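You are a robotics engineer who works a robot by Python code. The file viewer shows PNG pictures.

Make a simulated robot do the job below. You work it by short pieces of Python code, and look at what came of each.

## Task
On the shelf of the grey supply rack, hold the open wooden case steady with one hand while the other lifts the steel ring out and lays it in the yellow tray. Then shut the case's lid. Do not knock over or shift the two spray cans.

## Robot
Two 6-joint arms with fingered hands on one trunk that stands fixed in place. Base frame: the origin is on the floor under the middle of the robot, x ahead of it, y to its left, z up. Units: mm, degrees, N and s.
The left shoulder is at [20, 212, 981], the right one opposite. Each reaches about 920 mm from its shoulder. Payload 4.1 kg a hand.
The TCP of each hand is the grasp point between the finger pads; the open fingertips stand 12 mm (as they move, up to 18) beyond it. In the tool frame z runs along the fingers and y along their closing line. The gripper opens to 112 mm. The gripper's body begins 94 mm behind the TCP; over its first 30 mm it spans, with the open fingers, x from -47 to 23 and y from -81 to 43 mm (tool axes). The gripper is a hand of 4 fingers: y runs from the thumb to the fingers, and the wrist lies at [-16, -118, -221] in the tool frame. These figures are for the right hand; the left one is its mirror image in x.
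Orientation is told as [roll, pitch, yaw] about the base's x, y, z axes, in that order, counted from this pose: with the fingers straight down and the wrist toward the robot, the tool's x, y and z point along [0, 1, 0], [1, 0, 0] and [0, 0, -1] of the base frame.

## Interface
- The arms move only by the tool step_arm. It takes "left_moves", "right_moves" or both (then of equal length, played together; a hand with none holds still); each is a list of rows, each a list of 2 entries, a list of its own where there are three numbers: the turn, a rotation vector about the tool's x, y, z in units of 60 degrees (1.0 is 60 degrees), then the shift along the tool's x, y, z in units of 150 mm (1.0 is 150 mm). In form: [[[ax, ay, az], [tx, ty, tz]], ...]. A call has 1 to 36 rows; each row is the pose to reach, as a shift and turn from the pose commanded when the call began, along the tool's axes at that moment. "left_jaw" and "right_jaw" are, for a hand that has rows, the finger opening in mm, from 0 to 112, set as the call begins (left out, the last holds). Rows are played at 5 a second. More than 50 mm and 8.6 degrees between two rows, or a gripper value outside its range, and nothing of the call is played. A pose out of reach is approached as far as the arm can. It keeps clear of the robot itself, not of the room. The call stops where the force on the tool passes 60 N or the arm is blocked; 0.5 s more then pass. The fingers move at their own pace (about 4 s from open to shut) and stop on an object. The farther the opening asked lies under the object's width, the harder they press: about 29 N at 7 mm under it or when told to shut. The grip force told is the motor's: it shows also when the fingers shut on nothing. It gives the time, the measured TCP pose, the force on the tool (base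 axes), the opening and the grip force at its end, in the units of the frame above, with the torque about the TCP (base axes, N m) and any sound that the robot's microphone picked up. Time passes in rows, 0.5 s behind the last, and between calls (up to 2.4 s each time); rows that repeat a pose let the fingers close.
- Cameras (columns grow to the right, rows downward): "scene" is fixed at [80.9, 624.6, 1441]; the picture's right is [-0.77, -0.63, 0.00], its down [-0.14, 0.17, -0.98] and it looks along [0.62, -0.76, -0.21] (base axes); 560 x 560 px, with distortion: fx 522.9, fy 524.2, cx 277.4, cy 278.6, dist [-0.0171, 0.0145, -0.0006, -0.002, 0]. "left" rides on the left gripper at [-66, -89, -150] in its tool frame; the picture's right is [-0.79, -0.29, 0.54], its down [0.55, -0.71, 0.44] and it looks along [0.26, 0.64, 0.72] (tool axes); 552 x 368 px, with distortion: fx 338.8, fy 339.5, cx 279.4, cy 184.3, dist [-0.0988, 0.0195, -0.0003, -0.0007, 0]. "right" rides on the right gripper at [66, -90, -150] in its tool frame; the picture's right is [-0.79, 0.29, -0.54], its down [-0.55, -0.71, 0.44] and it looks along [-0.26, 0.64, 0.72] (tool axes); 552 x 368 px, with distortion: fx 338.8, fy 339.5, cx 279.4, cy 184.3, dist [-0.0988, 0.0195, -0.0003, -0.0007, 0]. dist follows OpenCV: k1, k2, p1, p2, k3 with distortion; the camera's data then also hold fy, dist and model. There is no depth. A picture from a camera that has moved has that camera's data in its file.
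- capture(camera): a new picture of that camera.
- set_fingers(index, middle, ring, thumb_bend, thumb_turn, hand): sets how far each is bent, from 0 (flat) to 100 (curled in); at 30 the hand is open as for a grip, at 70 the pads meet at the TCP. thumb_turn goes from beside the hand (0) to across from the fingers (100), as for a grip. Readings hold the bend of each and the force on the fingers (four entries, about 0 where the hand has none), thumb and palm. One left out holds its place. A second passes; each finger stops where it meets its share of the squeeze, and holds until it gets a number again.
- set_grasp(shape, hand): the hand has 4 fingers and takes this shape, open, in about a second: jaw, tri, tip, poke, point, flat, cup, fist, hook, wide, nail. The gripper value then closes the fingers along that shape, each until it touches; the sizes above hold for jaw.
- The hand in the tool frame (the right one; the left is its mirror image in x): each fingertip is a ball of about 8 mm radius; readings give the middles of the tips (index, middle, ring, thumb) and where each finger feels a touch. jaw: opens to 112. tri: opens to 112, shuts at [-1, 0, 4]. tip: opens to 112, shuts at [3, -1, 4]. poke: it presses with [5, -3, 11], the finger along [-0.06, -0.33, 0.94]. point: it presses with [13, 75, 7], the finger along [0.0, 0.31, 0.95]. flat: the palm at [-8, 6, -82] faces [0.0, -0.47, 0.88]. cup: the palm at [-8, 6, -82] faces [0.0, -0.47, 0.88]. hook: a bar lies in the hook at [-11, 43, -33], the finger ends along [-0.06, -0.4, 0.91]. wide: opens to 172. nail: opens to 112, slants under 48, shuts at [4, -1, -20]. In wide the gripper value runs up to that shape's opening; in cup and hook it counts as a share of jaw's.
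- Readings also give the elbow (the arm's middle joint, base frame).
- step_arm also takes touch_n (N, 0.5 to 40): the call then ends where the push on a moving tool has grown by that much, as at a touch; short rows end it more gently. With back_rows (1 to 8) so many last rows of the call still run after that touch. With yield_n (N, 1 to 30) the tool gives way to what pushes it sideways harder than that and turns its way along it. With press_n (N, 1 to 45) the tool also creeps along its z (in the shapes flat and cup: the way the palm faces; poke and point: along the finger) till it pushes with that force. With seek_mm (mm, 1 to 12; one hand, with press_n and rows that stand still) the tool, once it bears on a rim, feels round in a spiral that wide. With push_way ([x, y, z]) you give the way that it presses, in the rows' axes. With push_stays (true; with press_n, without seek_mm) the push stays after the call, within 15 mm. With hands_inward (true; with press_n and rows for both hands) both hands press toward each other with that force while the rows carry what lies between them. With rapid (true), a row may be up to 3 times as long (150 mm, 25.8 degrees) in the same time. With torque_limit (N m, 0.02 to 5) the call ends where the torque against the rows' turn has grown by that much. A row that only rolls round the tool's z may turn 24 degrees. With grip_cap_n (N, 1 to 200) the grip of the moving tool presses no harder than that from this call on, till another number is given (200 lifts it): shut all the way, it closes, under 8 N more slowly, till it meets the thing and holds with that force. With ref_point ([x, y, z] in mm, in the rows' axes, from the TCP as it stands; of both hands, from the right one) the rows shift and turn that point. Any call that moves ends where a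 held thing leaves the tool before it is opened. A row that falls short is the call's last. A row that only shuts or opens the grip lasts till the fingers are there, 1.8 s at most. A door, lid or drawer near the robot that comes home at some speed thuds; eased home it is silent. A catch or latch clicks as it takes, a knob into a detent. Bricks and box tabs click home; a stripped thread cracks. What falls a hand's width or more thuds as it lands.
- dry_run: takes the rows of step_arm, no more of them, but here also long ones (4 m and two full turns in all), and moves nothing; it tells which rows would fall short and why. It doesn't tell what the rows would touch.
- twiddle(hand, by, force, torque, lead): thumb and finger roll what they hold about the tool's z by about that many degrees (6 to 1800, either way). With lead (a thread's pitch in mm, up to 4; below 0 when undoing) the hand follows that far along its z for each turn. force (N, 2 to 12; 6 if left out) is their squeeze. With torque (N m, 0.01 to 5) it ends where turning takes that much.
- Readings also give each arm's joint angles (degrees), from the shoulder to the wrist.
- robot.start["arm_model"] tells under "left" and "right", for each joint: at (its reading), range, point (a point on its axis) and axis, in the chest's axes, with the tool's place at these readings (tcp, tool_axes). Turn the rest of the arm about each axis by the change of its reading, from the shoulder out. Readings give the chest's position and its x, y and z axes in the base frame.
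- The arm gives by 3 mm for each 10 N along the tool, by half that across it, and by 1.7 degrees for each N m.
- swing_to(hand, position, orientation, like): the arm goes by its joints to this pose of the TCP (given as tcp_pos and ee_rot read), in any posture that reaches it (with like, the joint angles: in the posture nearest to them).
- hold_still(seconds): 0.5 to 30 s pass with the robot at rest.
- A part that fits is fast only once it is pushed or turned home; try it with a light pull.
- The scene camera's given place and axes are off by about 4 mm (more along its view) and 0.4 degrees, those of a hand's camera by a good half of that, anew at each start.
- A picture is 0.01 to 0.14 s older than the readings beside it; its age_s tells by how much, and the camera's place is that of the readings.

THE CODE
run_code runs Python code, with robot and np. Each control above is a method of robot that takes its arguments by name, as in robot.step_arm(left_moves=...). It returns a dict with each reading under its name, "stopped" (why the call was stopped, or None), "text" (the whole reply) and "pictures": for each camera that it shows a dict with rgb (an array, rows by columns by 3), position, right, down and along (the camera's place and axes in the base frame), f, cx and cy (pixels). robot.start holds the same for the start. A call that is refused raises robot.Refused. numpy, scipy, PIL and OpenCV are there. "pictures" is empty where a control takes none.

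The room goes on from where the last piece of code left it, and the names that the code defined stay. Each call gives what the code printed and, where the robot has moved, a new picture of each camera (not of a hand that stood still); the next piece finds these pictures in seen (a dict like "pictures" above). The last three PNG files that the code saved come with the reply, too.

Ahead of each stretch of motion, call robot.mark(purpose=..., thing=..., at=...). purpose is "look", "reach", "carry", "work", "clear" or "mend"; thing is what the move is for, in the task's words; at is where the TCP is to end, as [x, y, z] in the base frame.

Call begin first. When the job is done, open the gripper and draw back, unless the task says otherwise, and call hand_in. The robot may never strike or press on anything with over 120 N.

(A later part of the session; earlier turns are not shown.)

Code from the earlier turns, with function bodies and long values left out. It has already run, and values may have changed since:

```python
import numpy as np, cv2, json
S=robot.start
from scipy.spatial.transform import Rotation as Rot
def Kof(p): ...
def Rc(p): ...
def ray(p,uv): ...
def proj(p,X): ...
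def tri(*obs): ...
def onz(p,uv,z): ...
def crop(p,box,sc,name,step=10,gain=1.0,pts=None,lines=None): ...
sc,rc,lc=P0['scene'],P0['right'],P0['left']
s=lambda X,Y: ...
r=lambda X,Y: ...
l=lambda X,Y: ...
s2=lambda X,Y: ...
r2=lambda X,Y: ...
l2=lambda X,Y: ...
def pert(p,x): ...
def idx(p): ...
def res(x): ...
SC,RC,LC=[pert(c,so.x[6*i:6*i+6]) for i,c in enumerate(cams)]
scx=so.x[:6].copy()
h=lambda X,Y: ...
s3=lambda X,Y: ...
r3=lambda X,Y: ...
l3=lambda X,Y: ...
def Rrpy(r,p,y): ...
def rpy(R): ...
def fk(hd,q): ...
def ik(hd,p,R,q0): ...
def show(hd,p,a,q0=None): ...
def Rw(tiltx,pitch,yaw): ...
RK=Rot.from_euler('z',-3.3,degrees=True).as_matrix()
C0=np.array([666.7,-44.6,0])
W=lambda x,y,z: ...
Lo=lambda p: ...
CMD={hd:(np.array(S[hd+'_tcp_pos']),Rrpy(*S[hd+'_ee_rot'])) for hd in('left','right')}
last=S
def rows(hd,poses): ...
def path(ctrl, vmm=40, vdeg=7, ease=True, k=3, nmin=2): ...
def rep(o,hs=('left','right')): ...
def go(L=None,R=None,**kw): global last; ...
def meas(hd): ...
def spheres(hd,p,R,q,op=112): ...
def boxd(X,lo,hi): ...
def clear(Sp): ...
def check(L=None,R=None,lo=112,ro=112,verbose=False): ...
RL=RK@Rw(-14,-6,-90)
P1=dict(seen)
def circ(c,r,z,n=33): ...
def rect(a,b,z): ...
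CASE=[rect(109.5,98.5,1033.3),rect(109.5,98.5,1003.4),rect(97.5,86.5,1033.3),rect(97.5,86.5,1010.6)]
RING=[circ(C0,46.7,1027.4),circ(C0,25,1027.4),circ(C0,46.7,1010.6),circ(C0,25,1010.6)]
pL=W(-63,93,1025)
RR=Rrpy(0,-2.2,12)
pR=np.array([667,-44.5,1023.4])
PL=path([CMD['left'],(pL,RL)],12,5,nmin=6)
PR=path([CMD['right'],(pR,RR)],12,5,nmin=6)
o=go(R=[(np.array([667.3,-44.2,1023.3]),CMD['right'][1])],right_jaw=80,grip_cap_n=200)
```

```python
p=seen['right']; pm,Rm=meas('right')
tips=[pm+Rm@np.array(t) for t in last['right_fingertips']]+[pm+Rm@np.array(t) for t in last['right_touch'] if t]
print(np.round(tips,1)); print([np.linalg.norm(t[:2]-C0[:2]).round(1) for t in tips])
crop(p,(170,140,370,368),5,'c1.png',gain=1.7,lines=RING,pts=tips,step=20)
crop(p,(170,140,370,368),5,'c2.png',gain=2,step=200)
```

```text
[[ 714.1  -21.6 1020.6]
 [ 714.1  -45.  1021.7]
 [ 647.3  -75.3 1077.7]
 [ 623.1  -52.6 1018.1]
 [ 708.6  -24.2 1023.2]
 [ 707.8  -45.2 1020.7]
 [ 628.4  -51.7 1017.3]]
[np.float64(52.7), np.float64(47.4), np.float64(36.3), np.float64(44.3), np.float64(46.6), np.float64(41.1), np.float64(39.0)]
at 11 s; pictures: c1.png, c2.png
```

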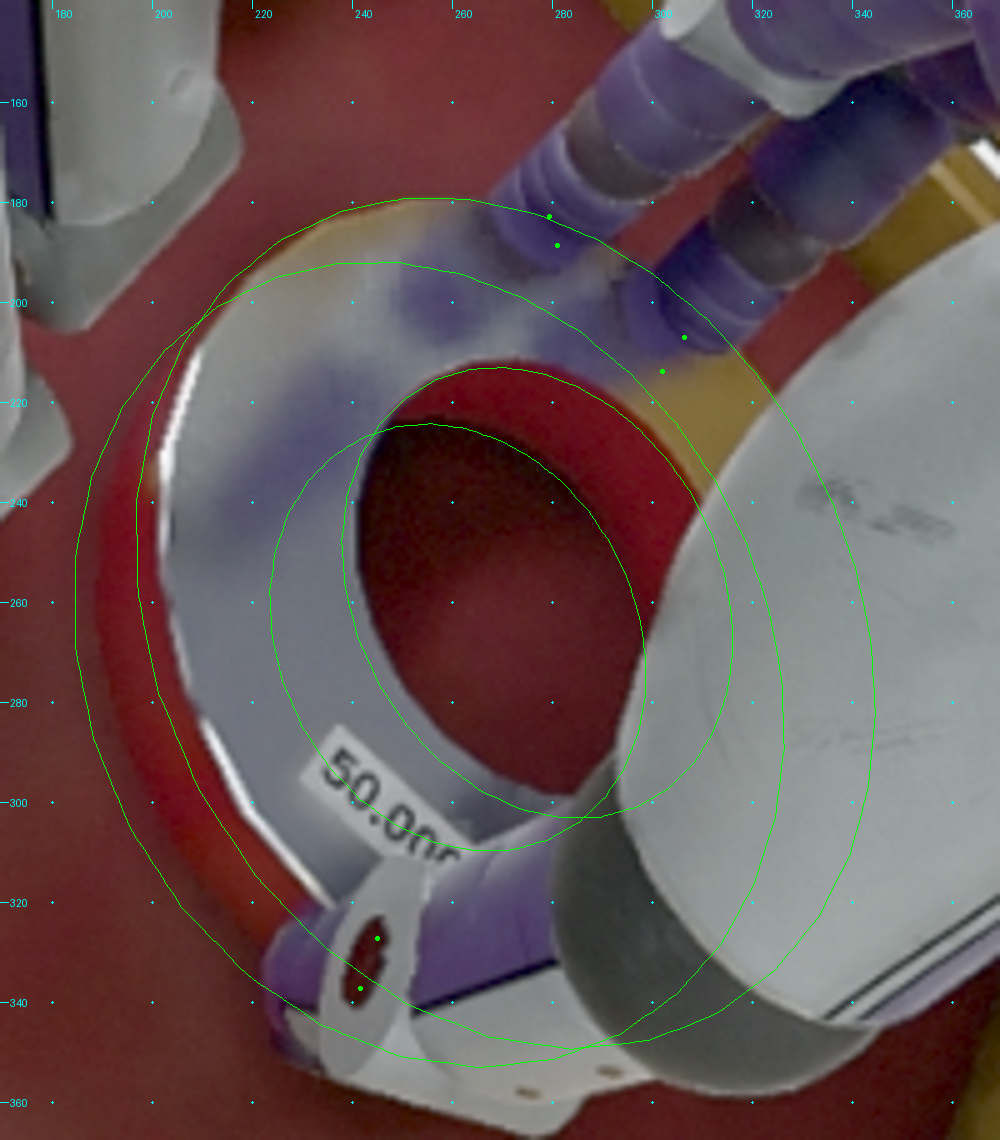

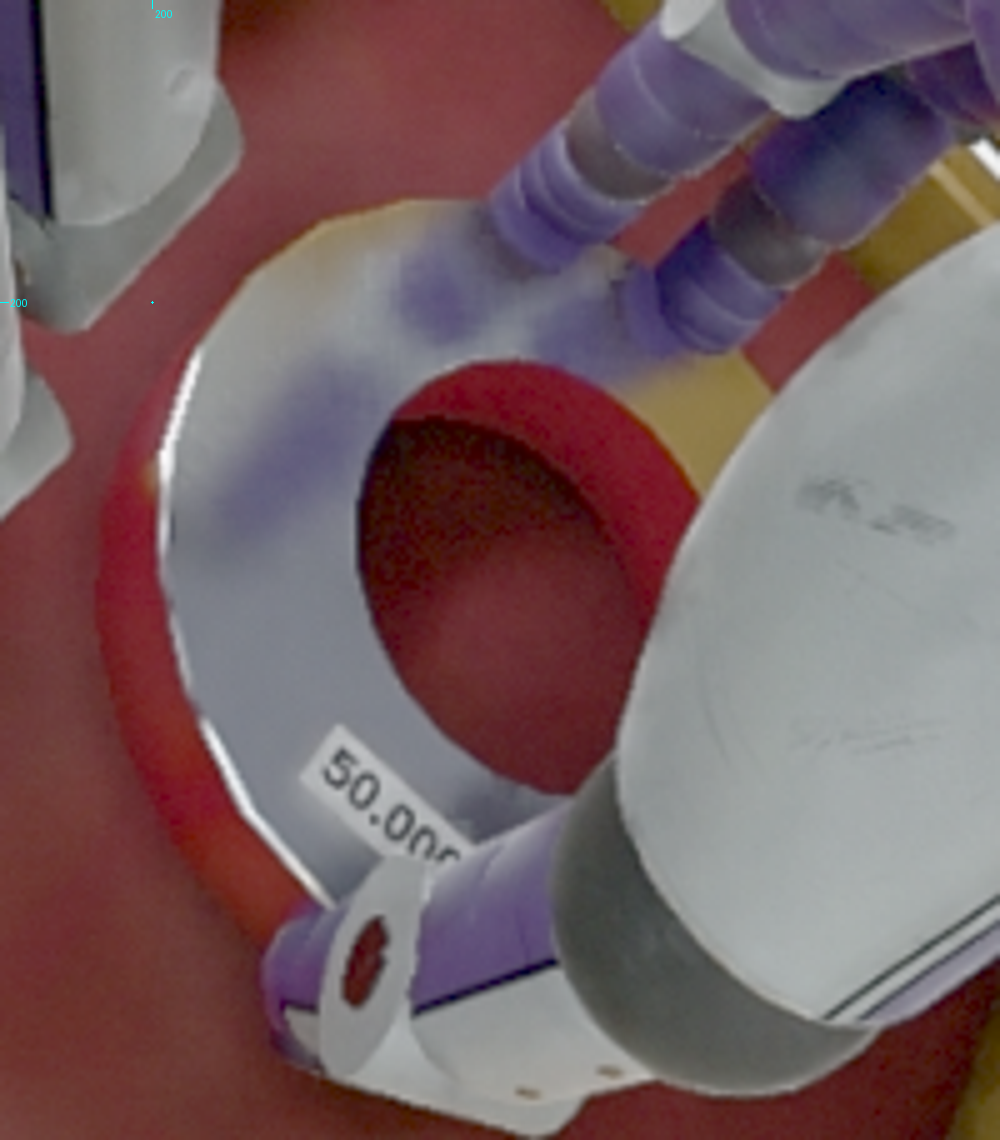

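```python
p0,Q=CMD['right']
PR=[(p0,Q),(p0,Q)]+path([(p0,Q),(p0+[0,0,22],Q),(p0+[-8,-8,42],Rrpy(0,-3.5,12))],11,5)
robot.mark(purpose='carry',thing='steel ring',at=PR[-1][0].tolist())
o=go(R=PR,right_jaw=68)
```

```text
t 12.7 stopped None {}
left {'tcp_pos': [611.2, 51.6, 1024.6], 'ee_rot': [14.1, -5.7, -95.0], 'force': [1.0, 0.5, 0.4], 'wrist_torque': [0.06, -0.03, -0.07], 'gripper_width': 6.3, 'gripper_force': 18.5, 'shape': 'jaw', 'bend': [69.0, 68.0, 68.0, 67.0, 100.0], 'finger forces': [8.6, 4.9, 3.1, 0.1, 17.2, 0.0], 'fingertips': [[-6.8, 9.3, 4.5], [11.0, 10.6, 3.7], [29.2, 11.8, 0.2], [0.2, -13.0, 2.7]], 'touch': [[-6.7, 5.7, 3.8], [11.3, 4.9, 2.9], [29.7, 5.4, -1.1], [0.0, -6.7, 4.4]], 'joint angles': [-16.1, 45.3, 0.0, 48.8, 21.7, 72.1, -88.7], 'elbow': [299.4, 214.4, 1231.9]}
right {'tcp_pos': [659.8, -51.7, 1065.6], 'ee_rot': [0.1, -3.3, 12.2], 'force': [-0.3, 0.0, -2.6], 'wrist_torque': [-0.01, 0.0, -0.01], 'gripper_width': 73.9, 'gripper_force': 23.7, 'shape': 'tri', 'bend': [40.0, 44.0, 100.0, 46.0, 99.0], 'finger forces': [13.7, 9.0, 0.0, 0.1, 21.7, 0.0], 'fingertips': [[10.4, 48.3, 4.6], [-10.8, 44.1, 3.7], [-28.0, -23.8, -64.0], [0.3, -45.0, 3.6]], 'touch': [[10.1, 44.2, 2.1], [-9.8, 39.7, 4.0], None, [-1.6, -39.8, 4.5]], 'joint angles': [-27.5, 39.6, 0.0, 69.5, -36.3, 43.7, 28.8], 'elbow': [252.9, -185.0, 1269.5]}
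at 13 s; pictures: scene, right
```

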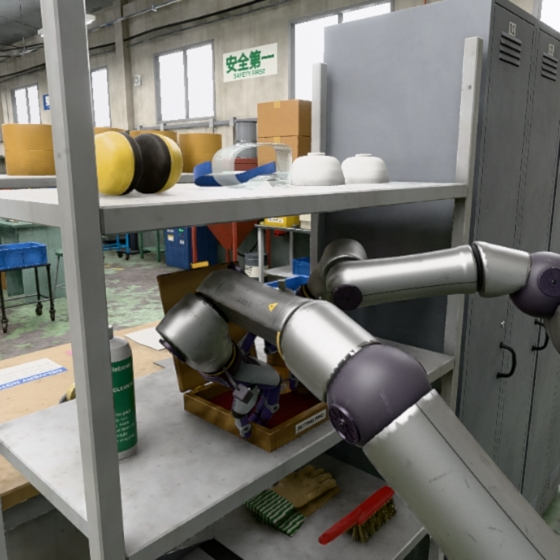

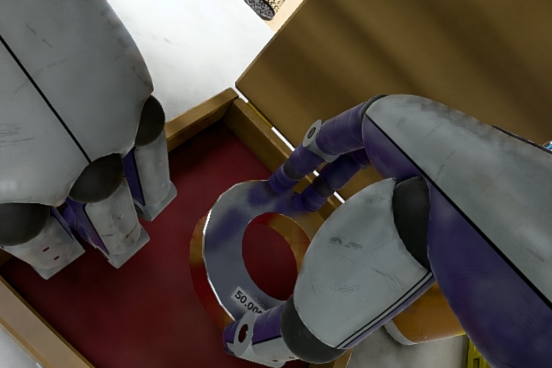

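```python
q=last['right_joint angles']
for x in(778,786):
  for y in(-8,-14,-20):
    for p in np.arange(-9,-20,-1.):
        qq,e=ik('right',np.array([x,-376,1031.]),Rrpy(0,p,y),q)
        if e<.05 and qq[3]>26: print(x,y,p,qq.round());break
ctl=[CMD['right'],(np.array([600,-110,1088.]),Rrpy(0,-9,10)),(np.array([585,-260,1105.]),Rrpy(0,-15,0)),(np.array([660,-376,1110.]),Rrpy(0,-20,-10)),(np.array([778,-376,1108.]),Rrpy(0,-21,-12))]
PR=path(ctl,34,6); check(R=PR,lo=10,ro=90,verbose=True)
```

```text
778 -8 -12.0 [  1.  56.   0.  26. -25.  49.   6.]
778 -14 -11.0 [ -0.  56.   0.  26. -32.  50.  15.]
778 -20 -11.0 [ -1.  55.   0.  32. -40.  49.  27.]
786 -8 -14.0 [  1.  55.   0.  29. -26.  45.   7.]
786 -14 -13.0 [ -0.  56.   0.  30. -34.  46.  18.]
786 -20 -13.0 [ -1.  55.   0.  34. -43.  45.  30.]
0 right [ 652.  -60. 1068.] [-0.  -4.2 11.7] [-27.  37.   0.  74. -39.  42.  31.] err 0.0 dq 4
1 right [ 639.  -76. 1073.] [-0.  -5.5 11.1] [-27.  33.   0.  81. -42.  38.  35.] err 0.0 dq 7
2 right [ 622. -102. 1081.] [-0.1 -7.5  9.8] [-25.  27.   0.  90. -47.  34.  40.] err 0.0 dq 8
3 right [ 610. -132. 1087.] [-0.2 -9.2  8.2] [-23.  22.   0.  96. -52.  31.  45.] err 0.0 dq 6
4 right [ 603. -163. 1092.] [ -0.2 -10.9   6.3] [-20.  19.   0. 100. -56.  29.  48.] err 0.0 dq 4
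5 right [ 601. -195. 1096.] [ -0.2 -12.3   4.2] [-17.  16.   0. 102. -59.  27.  50.] err 0.0 dq 3
6 right [ 603. -227. 1100.] [ -0.2 -13.7   1.9] [-14.  15.   0. 103. -61.  25.  51.] err 0.0 dq 3
7 right [ 609. -258. 1103.] [ -0.2 -15.   -0.4] [-11.  14.   0. 102. -63.  24.  51.] err 0.0 dq 3
8 right [ 619. -289. 1105.] [ -0.2 -16.3  -2.8] [ -7.  15.   0. 101. -64.  23.  51.] err 0.0 dq 3
9 right [ 635. -317. 1107.] [ -0.2 -17.5  -5.1] [ -4.  16.   0.  97. -64.  22.  51.] err 0.0 dq 3
10 right [ 656. -341. 1108.] [ -0.1 -18.6  -7.3] [ -2.  19.   0.  92. -62.  22.  49.] err 0.0 dq 5
11 right [ 684. -358. 1109.] [ -0.1 -19.5  -9. ] [ -1.  24.   0.  84. -59.  23.  45.] err 0.0 dq 8
12 right [ 714. -369. 1109.] [ -0.  -20.2 -10.4] [ -1.  29.   0.  74. -54.  25.  39.] err 0.0 dq 10
13 right [ 746. -374. 1108.] [ -0.  -20.7 -11.3] [ -1.  36.   0.  62. -47.  29.  32.] err 0.0 dq 13
14 right [ 767. -376. 1108.] [ -0.  -20.9 -11.8] [ -2.  42.   0.  50. -41.  34.  25.] err 0.0 dq 12
15 right [ 778. -376. 1108.] [ -0. -21. -12.] [ -2.  45.   0.  42. -38.  37.  21.] err 0.0 dq 8
16 rows {'rupper': (43, 1), 'rshelf': (49, 0), 'rpostR': (118, 12), 'rpostL': (321, 0), 'rorange': (51, 3), 'rgreen': (201, 0), 'hh': (63, 0)}
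every row is in reach
right fingertips at the last pose, as now bent (base frame): [[827.0, -374.0, 1122.0], [818.0, -395.0, 1121.0], [728.0, -393.0, 1159.0], [739.0, -367.0, 1089.0]]
at 13 s; pictures: scene
```

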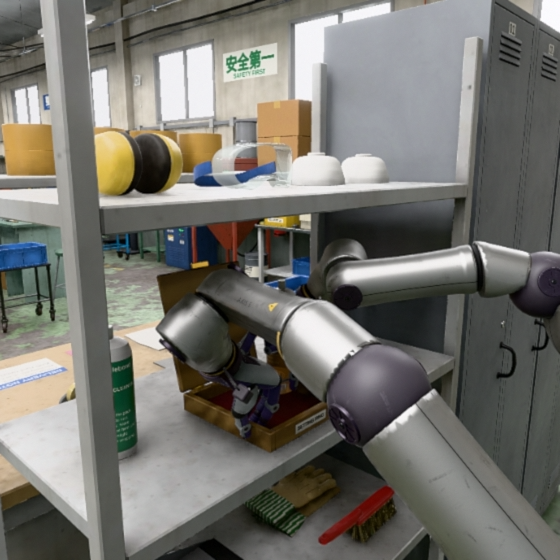

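```python
robot.mark(purpose='carry',thing='steel ring',at=PR[-1][0].tolist())
o=go(R=PR)
```

```text
t 16.4 stopped None {}
left {'tcp_pos': [611.1, 51.5, 1024.6], 'ee_rot': [14.1, -5.7, -95.0], 'force': [-0.7, 0.7, 0.2], 'wrist_torque': [0.04, -0.01, -0.1], 'gripper_width': 6.3, 'gripper_force': 18.1, 'shape': 'jaw', 'bend': [69.0, 68.0, 68.0, 67.0, 100.0], 'finger forces': [8.8, 5.0, 3.2, 0.0, 17.2, 0.1], 'fingertips': [[-6.8, 9.3, 4.5], [11.0, 10.6, 3.7], [29.2, 11.8, 0.2], [0.2, -13.0, 2.7]], 'touch': [[-6.6, 5.6, 3.8], [11.2, 4.5, 4.0], [29.3, 5.5, -0.2], [-0.4, -7.6, 3.3]], 'joint angles': [-16.1, 45.3, 0.0, 48.8, 21.7, 72.1, -88.7], 'elbow': [299.4, 214.4, 1231.9]}
right {'tcp_pos': [778.2, -376.0, 1107.7], 'ee_rot': [0.0, -20.9, -11.8], 'force': [0.0, 0.3, -2.6], 'wrist_torque': [0.04, 0.04, -0.01], 'gripper_width': 73.9, 'gripper_force': 23.7, 'shape': 'tri', 'bend': [40.0, 44.0, 100.0, 46.0, 99.0], 'finger forces': [13.5, 8.5, 0.0, 0.0, 22.0, 0.0], 'fingertips': [[10.4, 48.3, 4.6], [-10.8, 44.1, 3.7], [-28.0, -23.8, -64.0], [0.3, -45.0, 3.6]], 'touch': [[9.6, 44.8, 2.4], [-9.8, 40.1, 3.2], None, [-0.7, -39.1, 3.7]], 'joint angles': [-1.7, 45.4, 0.0, 42.0, -38.0, 37.1, 21.3], 'elbow': [311.0, -283.3, 1203.9]}
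at 16 s; pictures: scene, right
```

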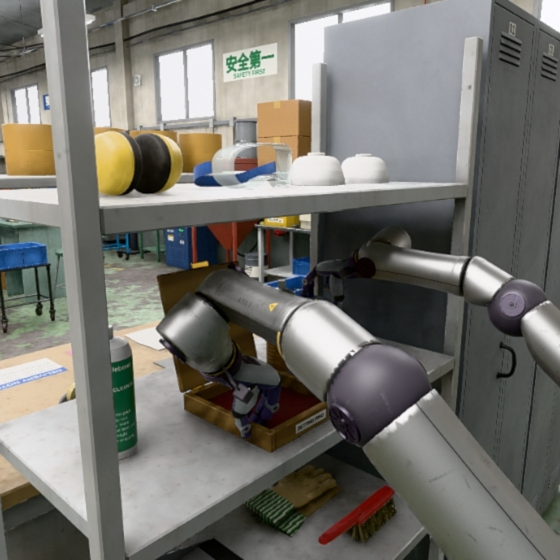

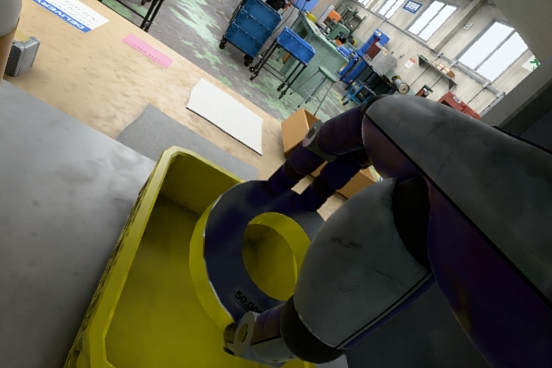

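```python
P2=dict(seen)
def rrect(c,a,b,z,yaw=-3.3,r=15):
    R=Rot.from_euler('z',yaw,degrees=True).as_matrix()
    pts=[(-a+r,-b),(a-r,-b),(a,-b+r),(a,b-r),(a-r,b),(-a+r,b),(-a,b-r),(-a,-b+r),(-a+r,-b)]
    return [np.array([c[0],c[1],z])+R@np.array([x,y,0]) for x,y in pts]
tc=(807,-375)
TR=[rrect(tc,102,72,1061),rrect(tc,93,63,1007)]
crop(P2['right'],(40,120,360,368),3,'c1.png',gain=2,lines=TR,step=20)
crop(SC,(250,290,380,380),7,'c2.png',gain=1.5,lines=TR,step=20)
crop(RC,(240,60,360,190),7,'c3.png',gain=1.5,lines=TR,step=20)
```

```text
at 16 s; pictures: c1.png, c2.png, c3.png
```

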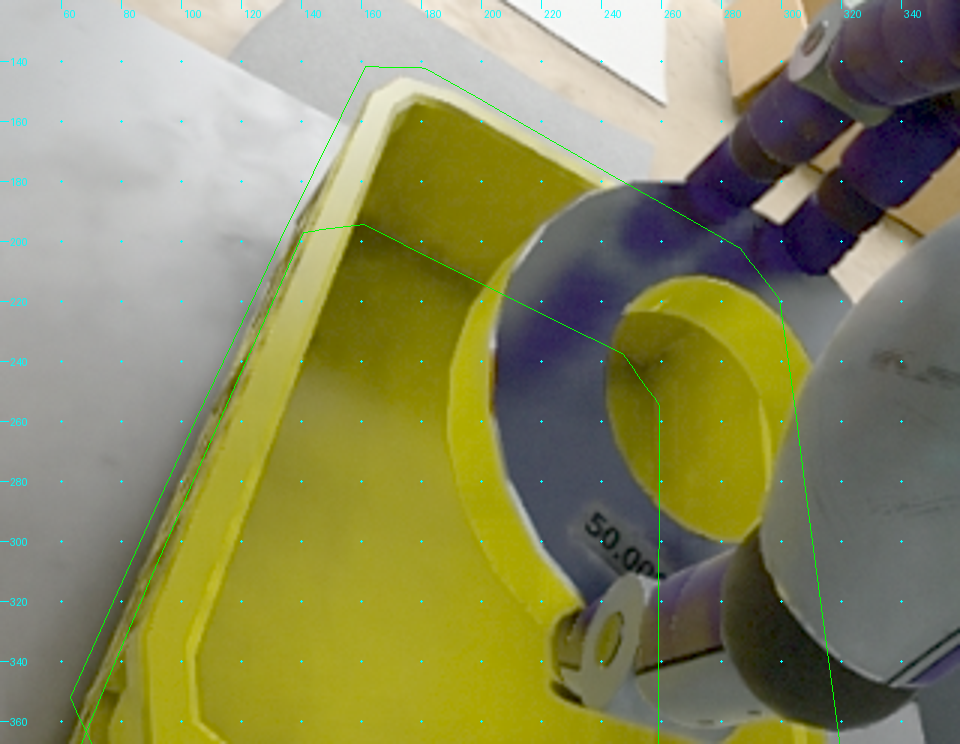

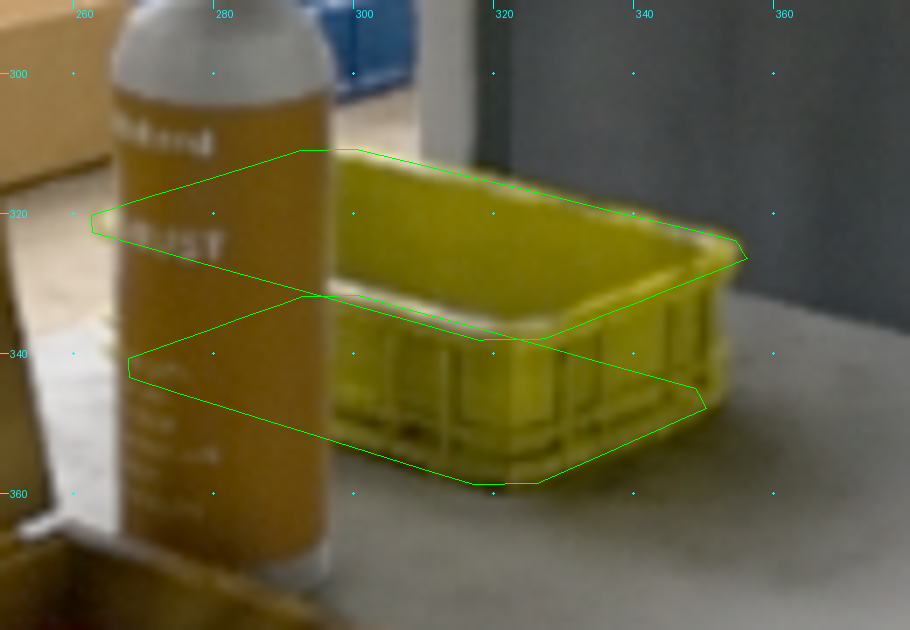

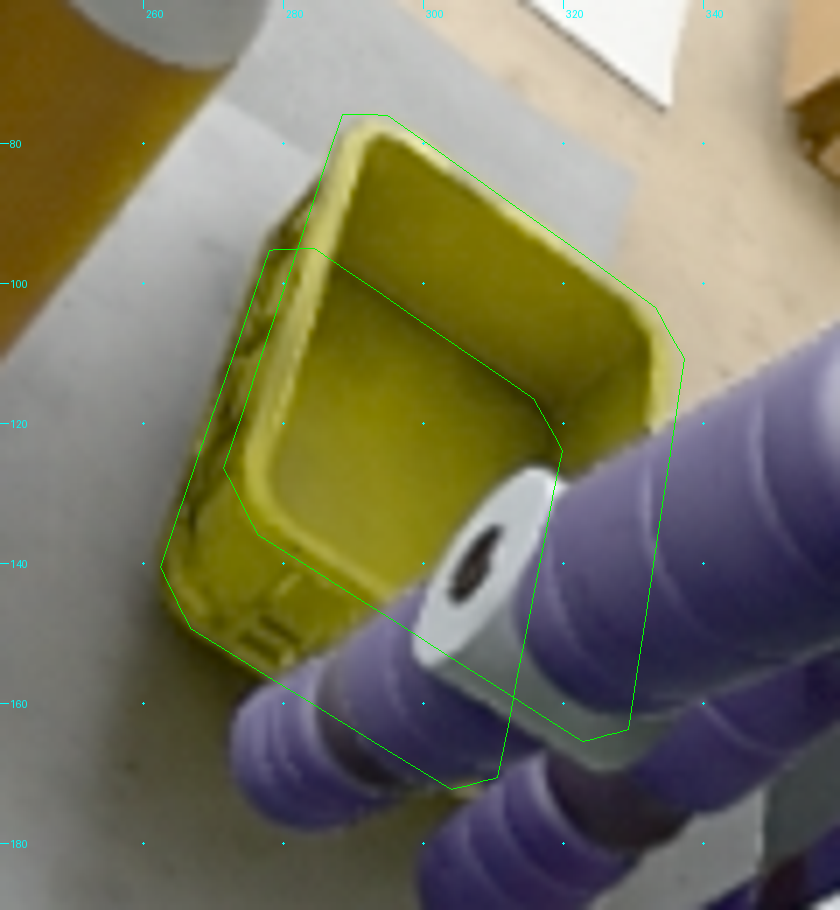

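```python
a=lambda X,Y:(P2['right'],(40+X/3-.5,120+Y/3-.5)); b=lambda X,Y:(SC,(250+X/7-.5,290+Y/7-.5)); c=lambda X,Y:(RC,(240+X/7-.5,60+Y/7-.5))
print(tri(a(400,78),c(372,121)),tri(a(192,660),c(268,470)),tri(a(195,720),c(277,505)))
for z in(1060,1062):
    print(z,'inner',[onz(*u,z)[:2] for u in(a(392,118),a(422,98),a(590,185),a(192,660),a(195,720),a(230,743),c(268,470),c(277,505),c(400,592),c(650,345),c(652,425))])
    print('outer',[onz(*u,z)[:2] for u in(a(368,98),a(400,78),a(146,632),a(150,742),c(246,480),c(262,518),c(390,606),b(742,255),b(545,338))])
# thumb outline of left hand at the start (tool frame), taken in plane x=0
pl=np.array(S['left_tcp_pos']);Rl=Rrpy(*S['left_ee_rot'])
def intool(X,Y,xp=0):
    o,d=ray(SC,(355+X/4-.5,Y/4-.5));o=Rl.T@(o-pl);d=Rl.T@d;return (o+d*(xp-o[0])/d[0]).round()
for n,u in dict(tip=(540,1072),nail=(588,1075),ip=(513,978),ipback=(580,965),mcpback=(553,830),mcp=(508,835),base=(530,665),baseback=(600,580)).items(): print(n,intool(*u))
for n,u in dict(tip=(75,1020),dip=(85,950),pip=(85,850),mcp=(185,725),top=(185,680),back=(350,520)).items(): print('ring',n,intool(*u,xp=36))
```

```text
(array([ 901.3, -318. , 1061.9]), [1.0, 0.4]) (array([ 734.7, -312.1, 1059.3]), [0.9, 0.2]) (array([ 726.7, -316.6, 1057.3]), [2.4, 0.5])
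1060 inner [array([ 883.6, -319.2]), array([ 898.9, -325.5]), array([ 899.3, -380.6]), array([ 734.2, -312.3]), array([ 725.9, -315.1]), array([ 723.9, -320.7]), array([ 734.1, -311.4]), array([ 723.5, -316.5]), array([ 718.3, -359.3]), array([ 886.6, -437.8]), array([ 849.2, -441.5])]
outer [array([ 886.8, -311.7]), array([ 902.7, -318.1]), array([ 736.5, -304.8]), array([ 721.5, -310. ]), array([ 725.9, -305.7]), array([ 715.9, -312.9]), array([ 711.3, -357. ]), array([ 707.4, -431.6]), array([ 710.8, -315.3])]
1062 inner [array([ 880.7, -318.7]), array([ 895.8, -324.9]), array([ 896.2, -379.3]), array([ 733.2, -311.9]), array([ 725. , -314.7]), array([ 723. , -320.2]), array([ 731.8, -310.6]), array([ 721.4, -315.6]), array([ 716.2, -358.3]), array([ 883.6, -436.3]), array([ 846.4, -440. ])]
outer [array([ 883.8, -311.3]), array([ 899.5, -317.7]), array([ 735.5, -304.6]), array([ 720.7, -309.7]), array([ 723.7, -304.8]), array([ 713.8, -312.1]), array([ 709.2, -355.9]), array([ 704.1, -426. ]), array([ 707.5, -310.4])]
tip [  0. -65.   1.]
nail [  0. -77.   0.]
ip [  0. -55. -22.]
ipback [  0. -73. -28.]
mcpback [  0. -63. -62.]
mcp [  0. -50. -60.]
base [   0.  -53. -103.]
baseback [   0.  -69. -124.]
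ring tip [36. 62. -1.]
ring dip [ 36.  59. -22.]
ring pip [ 36.  60. -51.]
ring mcp [ 36.  27. -87.]
ring top [ 36.  28. -99.]
ring back [  36.  -20. -139.]
at 16 s; pictures: none, as the robot has not moved
```

```python
ctl=[CMD['right'],(np.array([792,-377,1088.]),Rrpy(0,-21.5,-14)),(np.array([791,-377,1060.]),Rrpy(0,-18,-15)),(np.array([790,-377,1024.]),Rrpy(0,-13,-15))]
PR=path(ctl,10,3,ease=False)
q=last['right_joint angles'];E=[]
for p,Q in PR:
    q,e=ik('right',p,Q,q);E.append((round(e,1),round(q[3])))
print(E)
d=robot.dry_run(right_moves=rows('right',PR));print(d['text'])
if d['text'].startswith('every row'):
    robot.mark(purpose='carry',thing='steel ring',at=[790,-377,1029])
    o=go(R=PR,touch_n=2.5)
```

```text
[(np.float64(0.0), 42), (np.float64(0.0), 42), (np.float64(0.0), 41), (np.float64(0.0), 40), (np.float64(0.0), 39), (np.float64(0.0), 37), (np.float64(0.0), 35), (np.float64(0.0), 32), (np.float64(0.0), 28)]
every row is in reach
right fingertips at the last pose, as now bent (base frame): [[840.0, -378.0, 1032.0], [831.0, -399.0, 1031.0], [747.0, -394.0, 1080.0], [749.0, -365.0, 1010.0]]
t 20.6 stopped stopped in row 9 (right hand): the force on the tool changed by as much as was asked; the commanded pose now lies on the row's line, as far along as the tool got {}
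left {'tcp_pos': [610.1, 51.1, 1024.9], 'ee_rot': [14.2, -5.7, -95.0], 'force': [-1.0, -0.8, -1.1], 'wrist_torque': [0.09, 0.0, -0.06], 'gripper_width': 6.3, 'gripper_force': 18.2, 'shape': 'jaw', 'bend': [69.0, 69.0, 68.0, 67.0, 100.0], 'finger forces': [9.0, 5.9, 3.6, 0.0, 17.9, 0.1], 'fingertips': [[-6.8, 9.3, 4.5], [11.0, 10.6, 3.7], [29.4, 9.8, 0.4], [0.2, -13.0, 2.7]], 'touch': [[-7.2, 5.1, 4.2], [11.1, 5.2, 2.4], [28.5, 4.9, 0.3], [0.9, -6.4, 3.8]], 'joint angles': [-16.1, 45.2, 0.0, 49.0, 21.7, 72.0, -88.7], 'elbow': [298.8, 215.5, 1231.9]}
right {'tcp_pos': [789.7, -377.5, 1029.1], 'ee_rot': [-0.1, -13.5, -15.0], 'force': [-0.6, 0.2, -2.0], 'wrist_torque': [0.03, 0.12, -0.03], 'gripper_width': 73.7, 'gripper_force': 23.3, 'shape': 'tri', 'bend': [40.0, 44.0, 100.0, 46.0, 100.0], 'finger forces': [13.4, 9.1, 0.1, 0.0, 23.3, 0.0], 'fingertips': [[10.4, 48.3, 4.6], [-10.8, 44.1, 3.7], [-28.0, -23.8, -64.0], [-1.5, -44.7, 2.8]], 'touch': [[9.4, 44.5, 1.5], [-9.5, 39.7, 4.4], None, [-1.9, -40.3, 4.0]], 'joint angles': [-0.2, 55.9, 0.0, 30.5, -35.5, 44.9, 20.0], 'elbow': [352.4, -270.5, 1148.9]}
at 21 s; pictures: scene, right
```

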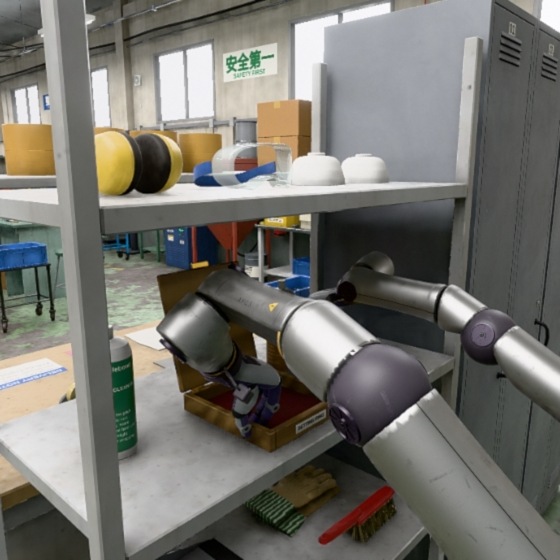

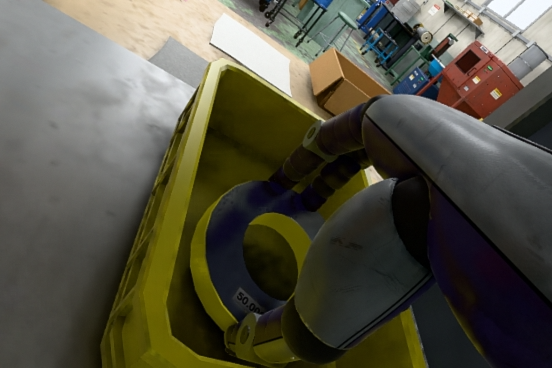

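```python
p0,Q=CMD['right']; p1=p0+Q[:,1]*3+[0,0,1.0]
robot.mark(purpose='clear',thing='steel ring',at=p1.tolist())
o=go(R=[((p0+p1)/2,Q),(p1,Q)],right_jaw=96)
```

```text
t 21.5 stopped None {}
left {'tcp_pos': [610.1, 51.1, 1024.9], 'ee_rot': [14.2, -5.7, -95.0], 'force': [-1.2, -1.0, 0.1], 'wrist_torque': [0.06, -0.01, -0.07], 'gripper_width': 6.3, 'gripper_force': 18.0, 'shape': 'jaw', 'bend': [69.0, 69.0, 68.0, 67.0, 100.0], 'finger forces': [9.2, 5.7, 3.7, 0.0, 17.8, 0.0], 'fingertips': [[-6.8, 9.3, 4.5], [11.0, 10.6, 3.7], [29.4, 9.8, 0.4], [0.2, -13.0, 2.7]], 'touch': [[-7.6, 5.3, 4.3], [11.3, 4.9, 2.8], [29.5, 5.7, -0.2], [-0.8, -6.6, 4.0]], 'joint angles': [-16.1, 45.2, 0.0, 49.0, 21.7, 72.0, -88.7], 'elbow': [298.8, 215.5, 1231.9]}
right {'tcp_pos': [792.3, -377.9, 1031.4], 'ee_rot': [-0.1, -13.8, -15.0], 'force': [1.1, -0.3, 0.0], 'wrist_torque': [-0.01, 0.02, 0.03], 'gripper_width': 93.4, 'gripper_force': 0.0, 'shape': 'tri', 'bend': [35.0, 38.0, 100.0, 37.0, 99.0], 'finger forces': [0.0, 0.0, 0.2, 0.0, 0.0, 0.0], 'fingertips': [[10.2, 56.6, 4.5], [-10.7, 53.5, 3.7], [-26.6, -23.6, -58.0], [-0.6, -54.8, 2.7]], 'joint angles': [-0.4, 58.6, 0.0, 23.8, -33.7, 47.9, 17.2], 'elbow': [357.6, -264.1, 1133.7]}
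at 22 s; pictures: scene, right
```

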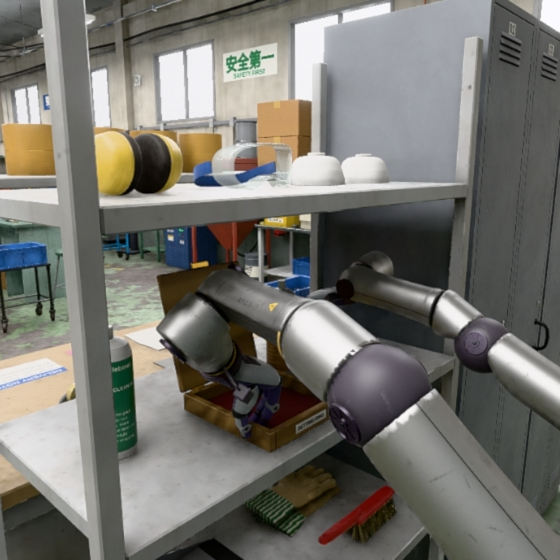

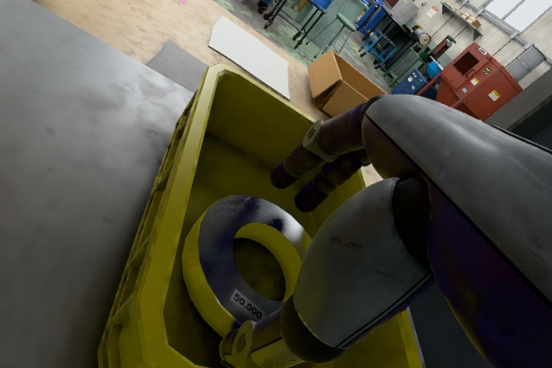

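```python
PLc=robot.capture(camera='left')['pictures']['left']
def toolpt(uv,xp,m):
    p=dict(rc);p['position']=np.array([66*m,-89.5,-150.]);p['right']=np.array([-.79,.29*m,-.54*m]);p['down']=np.array([-.55*m,-.71,.44]);p['along']=np.array([-.26*m,.64,.72])
    o,d=ray(p,uv);return (o+d*(xp*m-o[0])/d[0]).round()
for xp in(21,24): print(xp,toolpt((307.5,139.5),xp,1),toolpt((311,132),xp,1),toolpt((253,142),xp,-1),toolpt((254,165),xp,-1))
def ony(p,uv,yl):
    o,d=ray(p,uv);o=Lo(o);d=d@RK;return (o+d*(yl-o[1])/d[1]).round(1)
crop(SC,(150,255,215,290),16,'c1.png',gain=1.8,step=5)
crop(SC,(165,365,215,410),16,'c2.png',gain=1.8,step=5)
crop(PLc,(140,80,400,340),4,'c3.png',gain=1.8,step=20,lines=CASE[:1])
for n,uv,yl in[('TLin',(158.5,276),98.5),('TLout',(156.3,276),98.5),('TR',(237.7,260.7),-98.5),('BLin',(182.3,392),98.5),('BLout',(179.5,390.5),98.5),('BR',(257.7,362),-98.5),('tabTL',(190.8,262.5),20),('tabBL',(192,268.3),20),('tabTR',(207.3,260.2),-20),('tabBR',(208.5,265.6),-20)]: print(n,ony(SC,uv,yl))
```

```text
21 [ 21.  45. -40.] [ 21.  51. -41.] [-21.  44. -39.] [-21.  20. -48.]
24 [ 24.  36. -48.] [ 24.  42. -49.] [-24.  35. -47.] [-24.  13. -55.]
TLin [ 168.3   98.5 1245.1]
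TLout [ 175.3   98.5 1244.1]
TR [ 169.   -98.5 1246.3]
BLin [ 112.4   98.5 1036.1]
BLout [ 120.8   98.5 1036.5]
BR [ 113.6  -98.5 1037. ]
tabTL [ 173.7   20.  1258.4]
tabBL [ 170.7   20.  1247.4]
tabTR [ 172.5  -20.  1257.6]
tabBR [ 169.4  -20.  1247.2]
at 22 s; pictures: c1.png, c2.png, c3.png
```

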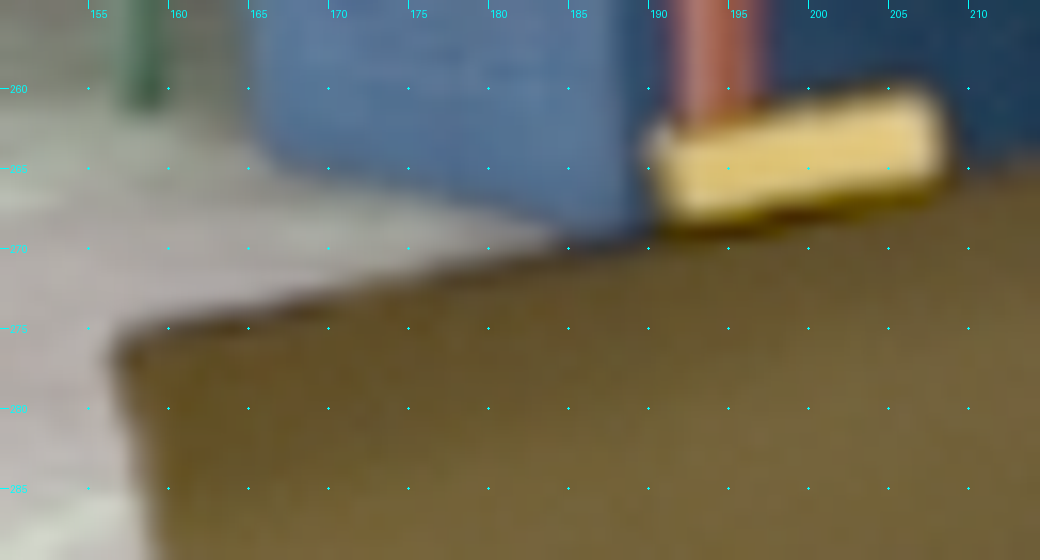

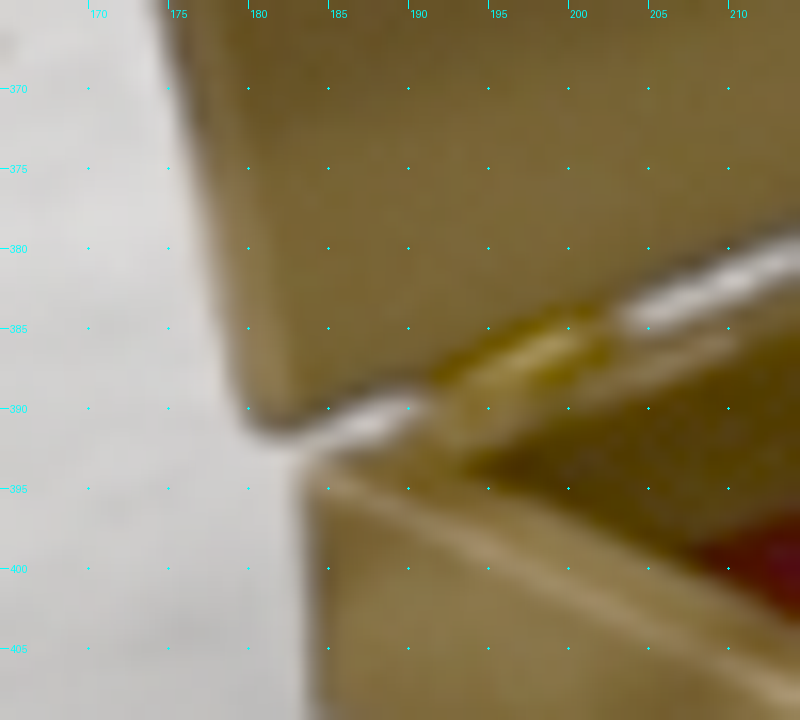

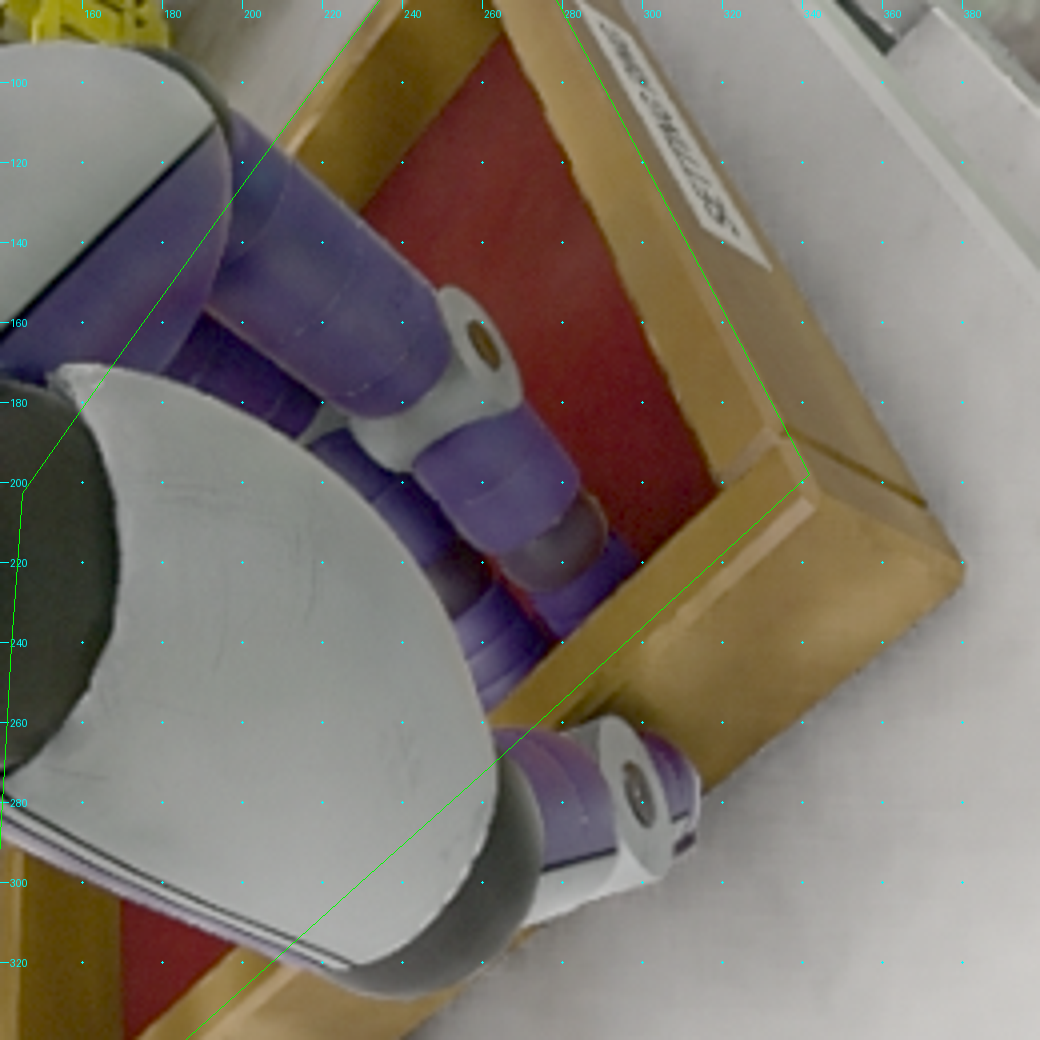

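```python
H=np.array([111.5,1034.5])
def un(th): t=np.radians(th); return np.array([-np.cos(t),np.sin(t)]),np.array([np.sin(t),np.cos(t)])
def lidpose(th,r,n,pitch,yl=0,yaw=0):
    u,nn=un(th);X=H+r*u+n*nn
    return W(X[0],yl,X[1]),RK@Rrpy(0,pitch,yaw)
def hand2d(op):
    a=op/2+7.5; pip=np.interp(op,[6,43,80],[24,43,50]); ip=np.interp(op,[0,112],[-20,-55])
    return np.array([[a,4],[pip,-42],[27,-85]]),np.array([[-a-1.5,2.6],[ip,-22],[-45,-60]])
def gaps(th,r,n,pitch,op):
    p=np.radians(-pitch);Y=np.array([np.cos(p),np.sin(p)]);Z=np.array([np.sin(p),-np.cos(p)]);u,nn=un(th)
    out=[]
    for F in hand2d(op):
        P=np.linspace(F[0],F[1],30);rad=np.linspace(7.5,9.5,30);D=P[:,:1]*Y+P[:,1:]*Z;X=np.c_[r+D@u,n+D@nn]
        out+= [round(float((np.minimum(boxd(X,[2,0],[220,8]),boxd(X,[220,2],[231.5,6]))-rad).min()),1),X[0].round()]
    return out
for row in[(105,196,4,-48,66),(100,199,4,-48,54),(95,201,4,-48,44),(90,203,4,-48,35),(85,205,4,-48,28),(80,206,4,-48,23),(72,207,4,-48,18),(60,208,4,-48,16),(40,208,4,-50,16),(20,212,4,-55,16),(8,219,4,-58,16)]: print(row,gaps(*row))
p0,Q=CMD['right']
pre=lidpose(105,228,-4,-50)
ctl=[(p0,Q),(p0+[-1,0,40],Rrpy(0,-19,-15)),(p0+[-8,0,90],Rrpy(0,-24,-14)),(np.array([660,-370,1140.]),Rrpy(0,-32,-4)),(np.array([600,-230,1185.]),Rrpy(0,-42,6)),(np.array([630,-75,1230.]),Rrpy(0,-50,2)),(pre[0]+[-80,4,2],pre[1]),pre]
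PR=path(ctl,40,7); print(pre[0]); check(R=PR,lo=10,ro=96,verbose=True)
q=last['right_joint angles']
for p,Q_ in PR: q,e=ik('right',p,Q_,q)
for row in[(105,196,4,-48),(90,203,4,-48),(72,207,4,-48),(55,208,4,-48),(40,208,4,-50),(20,212,4,-52),(8,219,4,-54),(0,228,4,-54),(0,250,4,-54)]: q=show('right',*lidpose(*row),q)
```

```text
(105, 196, 4, -48, 66) [2.3, array([230.,  26.]), 5.3, array([157., -13.])]
(100, 199, 4, -48, 54) [1.8, array([226.,  26.]), 5.4, array([167., -13.])]
(95, 201, 4, -48, 44) [1.4, array([222.,  25.]), 5.1, array([175., -13.])]
(90, 203, 4, -48, 35) [0.3, array([219.,  24.]), 4.3, array([182., -12.])]
(85, 205, 4, -48, 28) [-0.1, array([217.,  22.]), 3.5, array([187., -11.])]
(80, 206, 4, -48, 23) [-0.2, array([215.,  21.]), 3.1, array([191., -11.])]
(72, 207, 4, -48, 18) [0.9, array([212.,  20.]), 2.8, array([196., -10.])]
(60, 208, 4, -48, 16) [3.7, array([209.,  20.]), 3.9, array([200., -11.])]
(40, 208, 4, -50, 16) [4.0, array([204.,  20.]), 5.5, array([205., -13.])]
(20, 212, 4, -55, 16) [2.4, array([204.,  18.]), 5.4, array([214., -13.])]
(8, 219, 4, -58, 16) [1.0, array([209.,  17.]), 5.4, array([224., -13.])]
[ 833.07070763  -54.19287464 1255.76636457]
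0 right [ 792. -378. 1044.] [ -0.1 -15.3 -15. ] [ -1.  56.   0.  28. -35.  45.  19.] err 0.0 dq 4
1 right [ 789. -378. 1070.] [ -0.  -18.7 -14.7] [ -1.  50.   0.  39. -41.  38.  25.] err 0.0 dq 11
2 right [ 772. -377. 1106.] [  0.1 -23.2 -13.2] [ -1.  40.   0.  56. -50.  29.  35.] err 0.0 dq 16
3 right [ 738. -374. 1125.] [  0.2 -26.7 -10.3] [  1.  30.   0.  75. -68.  18.  52.] err 0.0 dq 19
4 right [ 701. -365. 1135.] [  0.3 -29.7  -7.1] [   6.   22.    0.   89. -100.    9.   83.] err 0.0 dq 33
5 right [ 668. -346. 1145.] [  0.3 -32.6  -3.8] [  12.   17.    0.   90. -162.   -1.  141.] err 2.0 dq 62
6 right [ 643. -316. 1156.] [  0.3 -35.5  -0.9] [   9.   12.    0.   97. -164.    2.  143.] err 9.0 dq 6
7 right [ 627. -282. 1168.] [  0.3 -38.1   1.4] [   5.    9.    0.  102. -164.    6.  143.] err 11.3 dq 5
8 right [ 617. -245. 1180.] [  0.2 -40.6   3.1] [   1.    8.    0.  106. -164.   11.  144.] err 9.7 dq 5
9 right [ 614. -207. 1191.] [  0.1 -42.9   3.9] [  -3.    8.    0.  108. -164.   16.  145.] err 4.7 dq 5
10 right [ 617. -169. 1203.] [ -0.  -45.    3.9] [  -8.   10.    0.  110. -160.   22.  142.] err 0.0 dq 6
11 right [ 628. -133. 1215.] [ -0.1 -46.9   3.1] [ -14.   13.    0.  109. -150.   28.  135.] err 0.0 dq 10
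12 right [ 649. -101. 1226.] [ -0.1 -48.4   1.8] [ -19.   18.    0.  104. -143.   32.  129.] err 0.0 dq 8
13 right [ 679.  -78. 1238.] [ -0.1 -49.3   0.2] [ -22.   24.    0.   97. -136.   35.  123.] err 0.0 dq 8
14 right [ 715.  -64. 1246.] [ -0.  -49.7  -1.3] [ -23.   30.    0.   86. -130.   34.  116.] err 0.0 dq 10
15 right [ 754.  -56. 1252.] [ -0.  -49.9  -2.4] [ -24.   37.    0.   74. -123.   33.  109.] err 0.0 dq 12
16 right [ 793.  -54. 1255.] [ -0.  -50.   -3.1] [ -24.   46.    0.   59. -113.   30.   97.] err 0.0 dq 15
17 right [ 820.  -54. 1256.] [ -0.  -50.   -3.3] [ -24.   53.    0.   44. -100.   29.   82.] err 0.0 dq 15
18 right [ 833.  -54. 1256.] [ -0.  -50.   -3.3] [-25.  62.   0.  26. -82.  29.  62.] err 1.2 dq 20
19 rows {'rupper': (17, 17), 'rshelf': (14, 0), 'rpostR': (111, 4), 'rpostL': (285, 16), 'rorange': (50, 0), 'rgreen': (168, 18), 'hh': (102, 15)}
right hand would fall short: row 7, 8, 9, 10 (row 7: joint 4 at its end (1 is at the shoulder); short by 39.0 mm and 5.0 degrees; another posture of the arm reaches the last pose)
right fingertips at the last pose, as now bent (base frame): [[873.0, -44.0, 1298.0], [869.0, -66.0, 1295.0], [771.0, -77.0, 1275.0], [800.0, -52.0, 1213.0]]
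right [ 833.  -54. 1223.] [  0.  -48.   -3.3] err 0.0 [ -23.   56.    0.   43. -100.   28.   83.] elb [ 322. -155. 1192.] wr [ 588.  -57. 1283.]
right [ 782.  -51. 1237.] [  0.  -48.   -3.3] err 0.0 [ -24.   43.    0.   65. -115.   32.  100.] elb [ 278. -189. 1250.] wr [ 538.  -54. 1298.]
right [ 718.  -48. 1233.] [  0.  -48.   -3.3] err 0.0 [ -26.   33.    0.   85. -124.   38.  113.] elb [ 229. -217. 1290.] wr [ 474.  -50. 1293.]
right [ 662.  -44. 1207.] [  0.  -48.   -3.3] err 0.0 [ -28.   26.    0.  101. -131.   45.  123.] elb [ 194. -236. 1310.] wr [ 418.  -47. 1267.]
right [ 622.  -42. 1171.] [ -0.  -50.   -3.3] err 0.0 [ -28.   23.    0.  114. -139.   54.  134.] elb [ 180. -245. 1316.] wr [ 375.  -44. 1223.]
right [ 580.  -40. 1111.] [  0.  -52.   -3.3] err 0.0 [ -27.   25.    0.  128. -146.   67.  145.] elb [ 187. -242. 1313.] wr [ 333.  -42. 1154.]
right [ 562.  -39. 1069.] [  0.  -54.   -3.3] err 0.0 [ -26.   29.    0.  135. -151.   78.  152.] elb [ 209. -231. 1302.] wr [ 313.  -41. 1103.]
right [ 550.  -38. 1038.] [  0.  -54.   -3.3] err 0.0 [ -25.   32.    0.  139. -152.   84.  156.] elb [ 227. -222. 1291.] wr [ 301.  -40. 1073.]
right [ 528.  -37. 1038.] [  0.  -54.   -3.3] err 0.0 [ -27.   31.    0.  143. -150.   87.  157.] elb [ 218. -219. 1297.] wr [ 279.  -39. 1073.]
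at 22 s; pictures: scene
```

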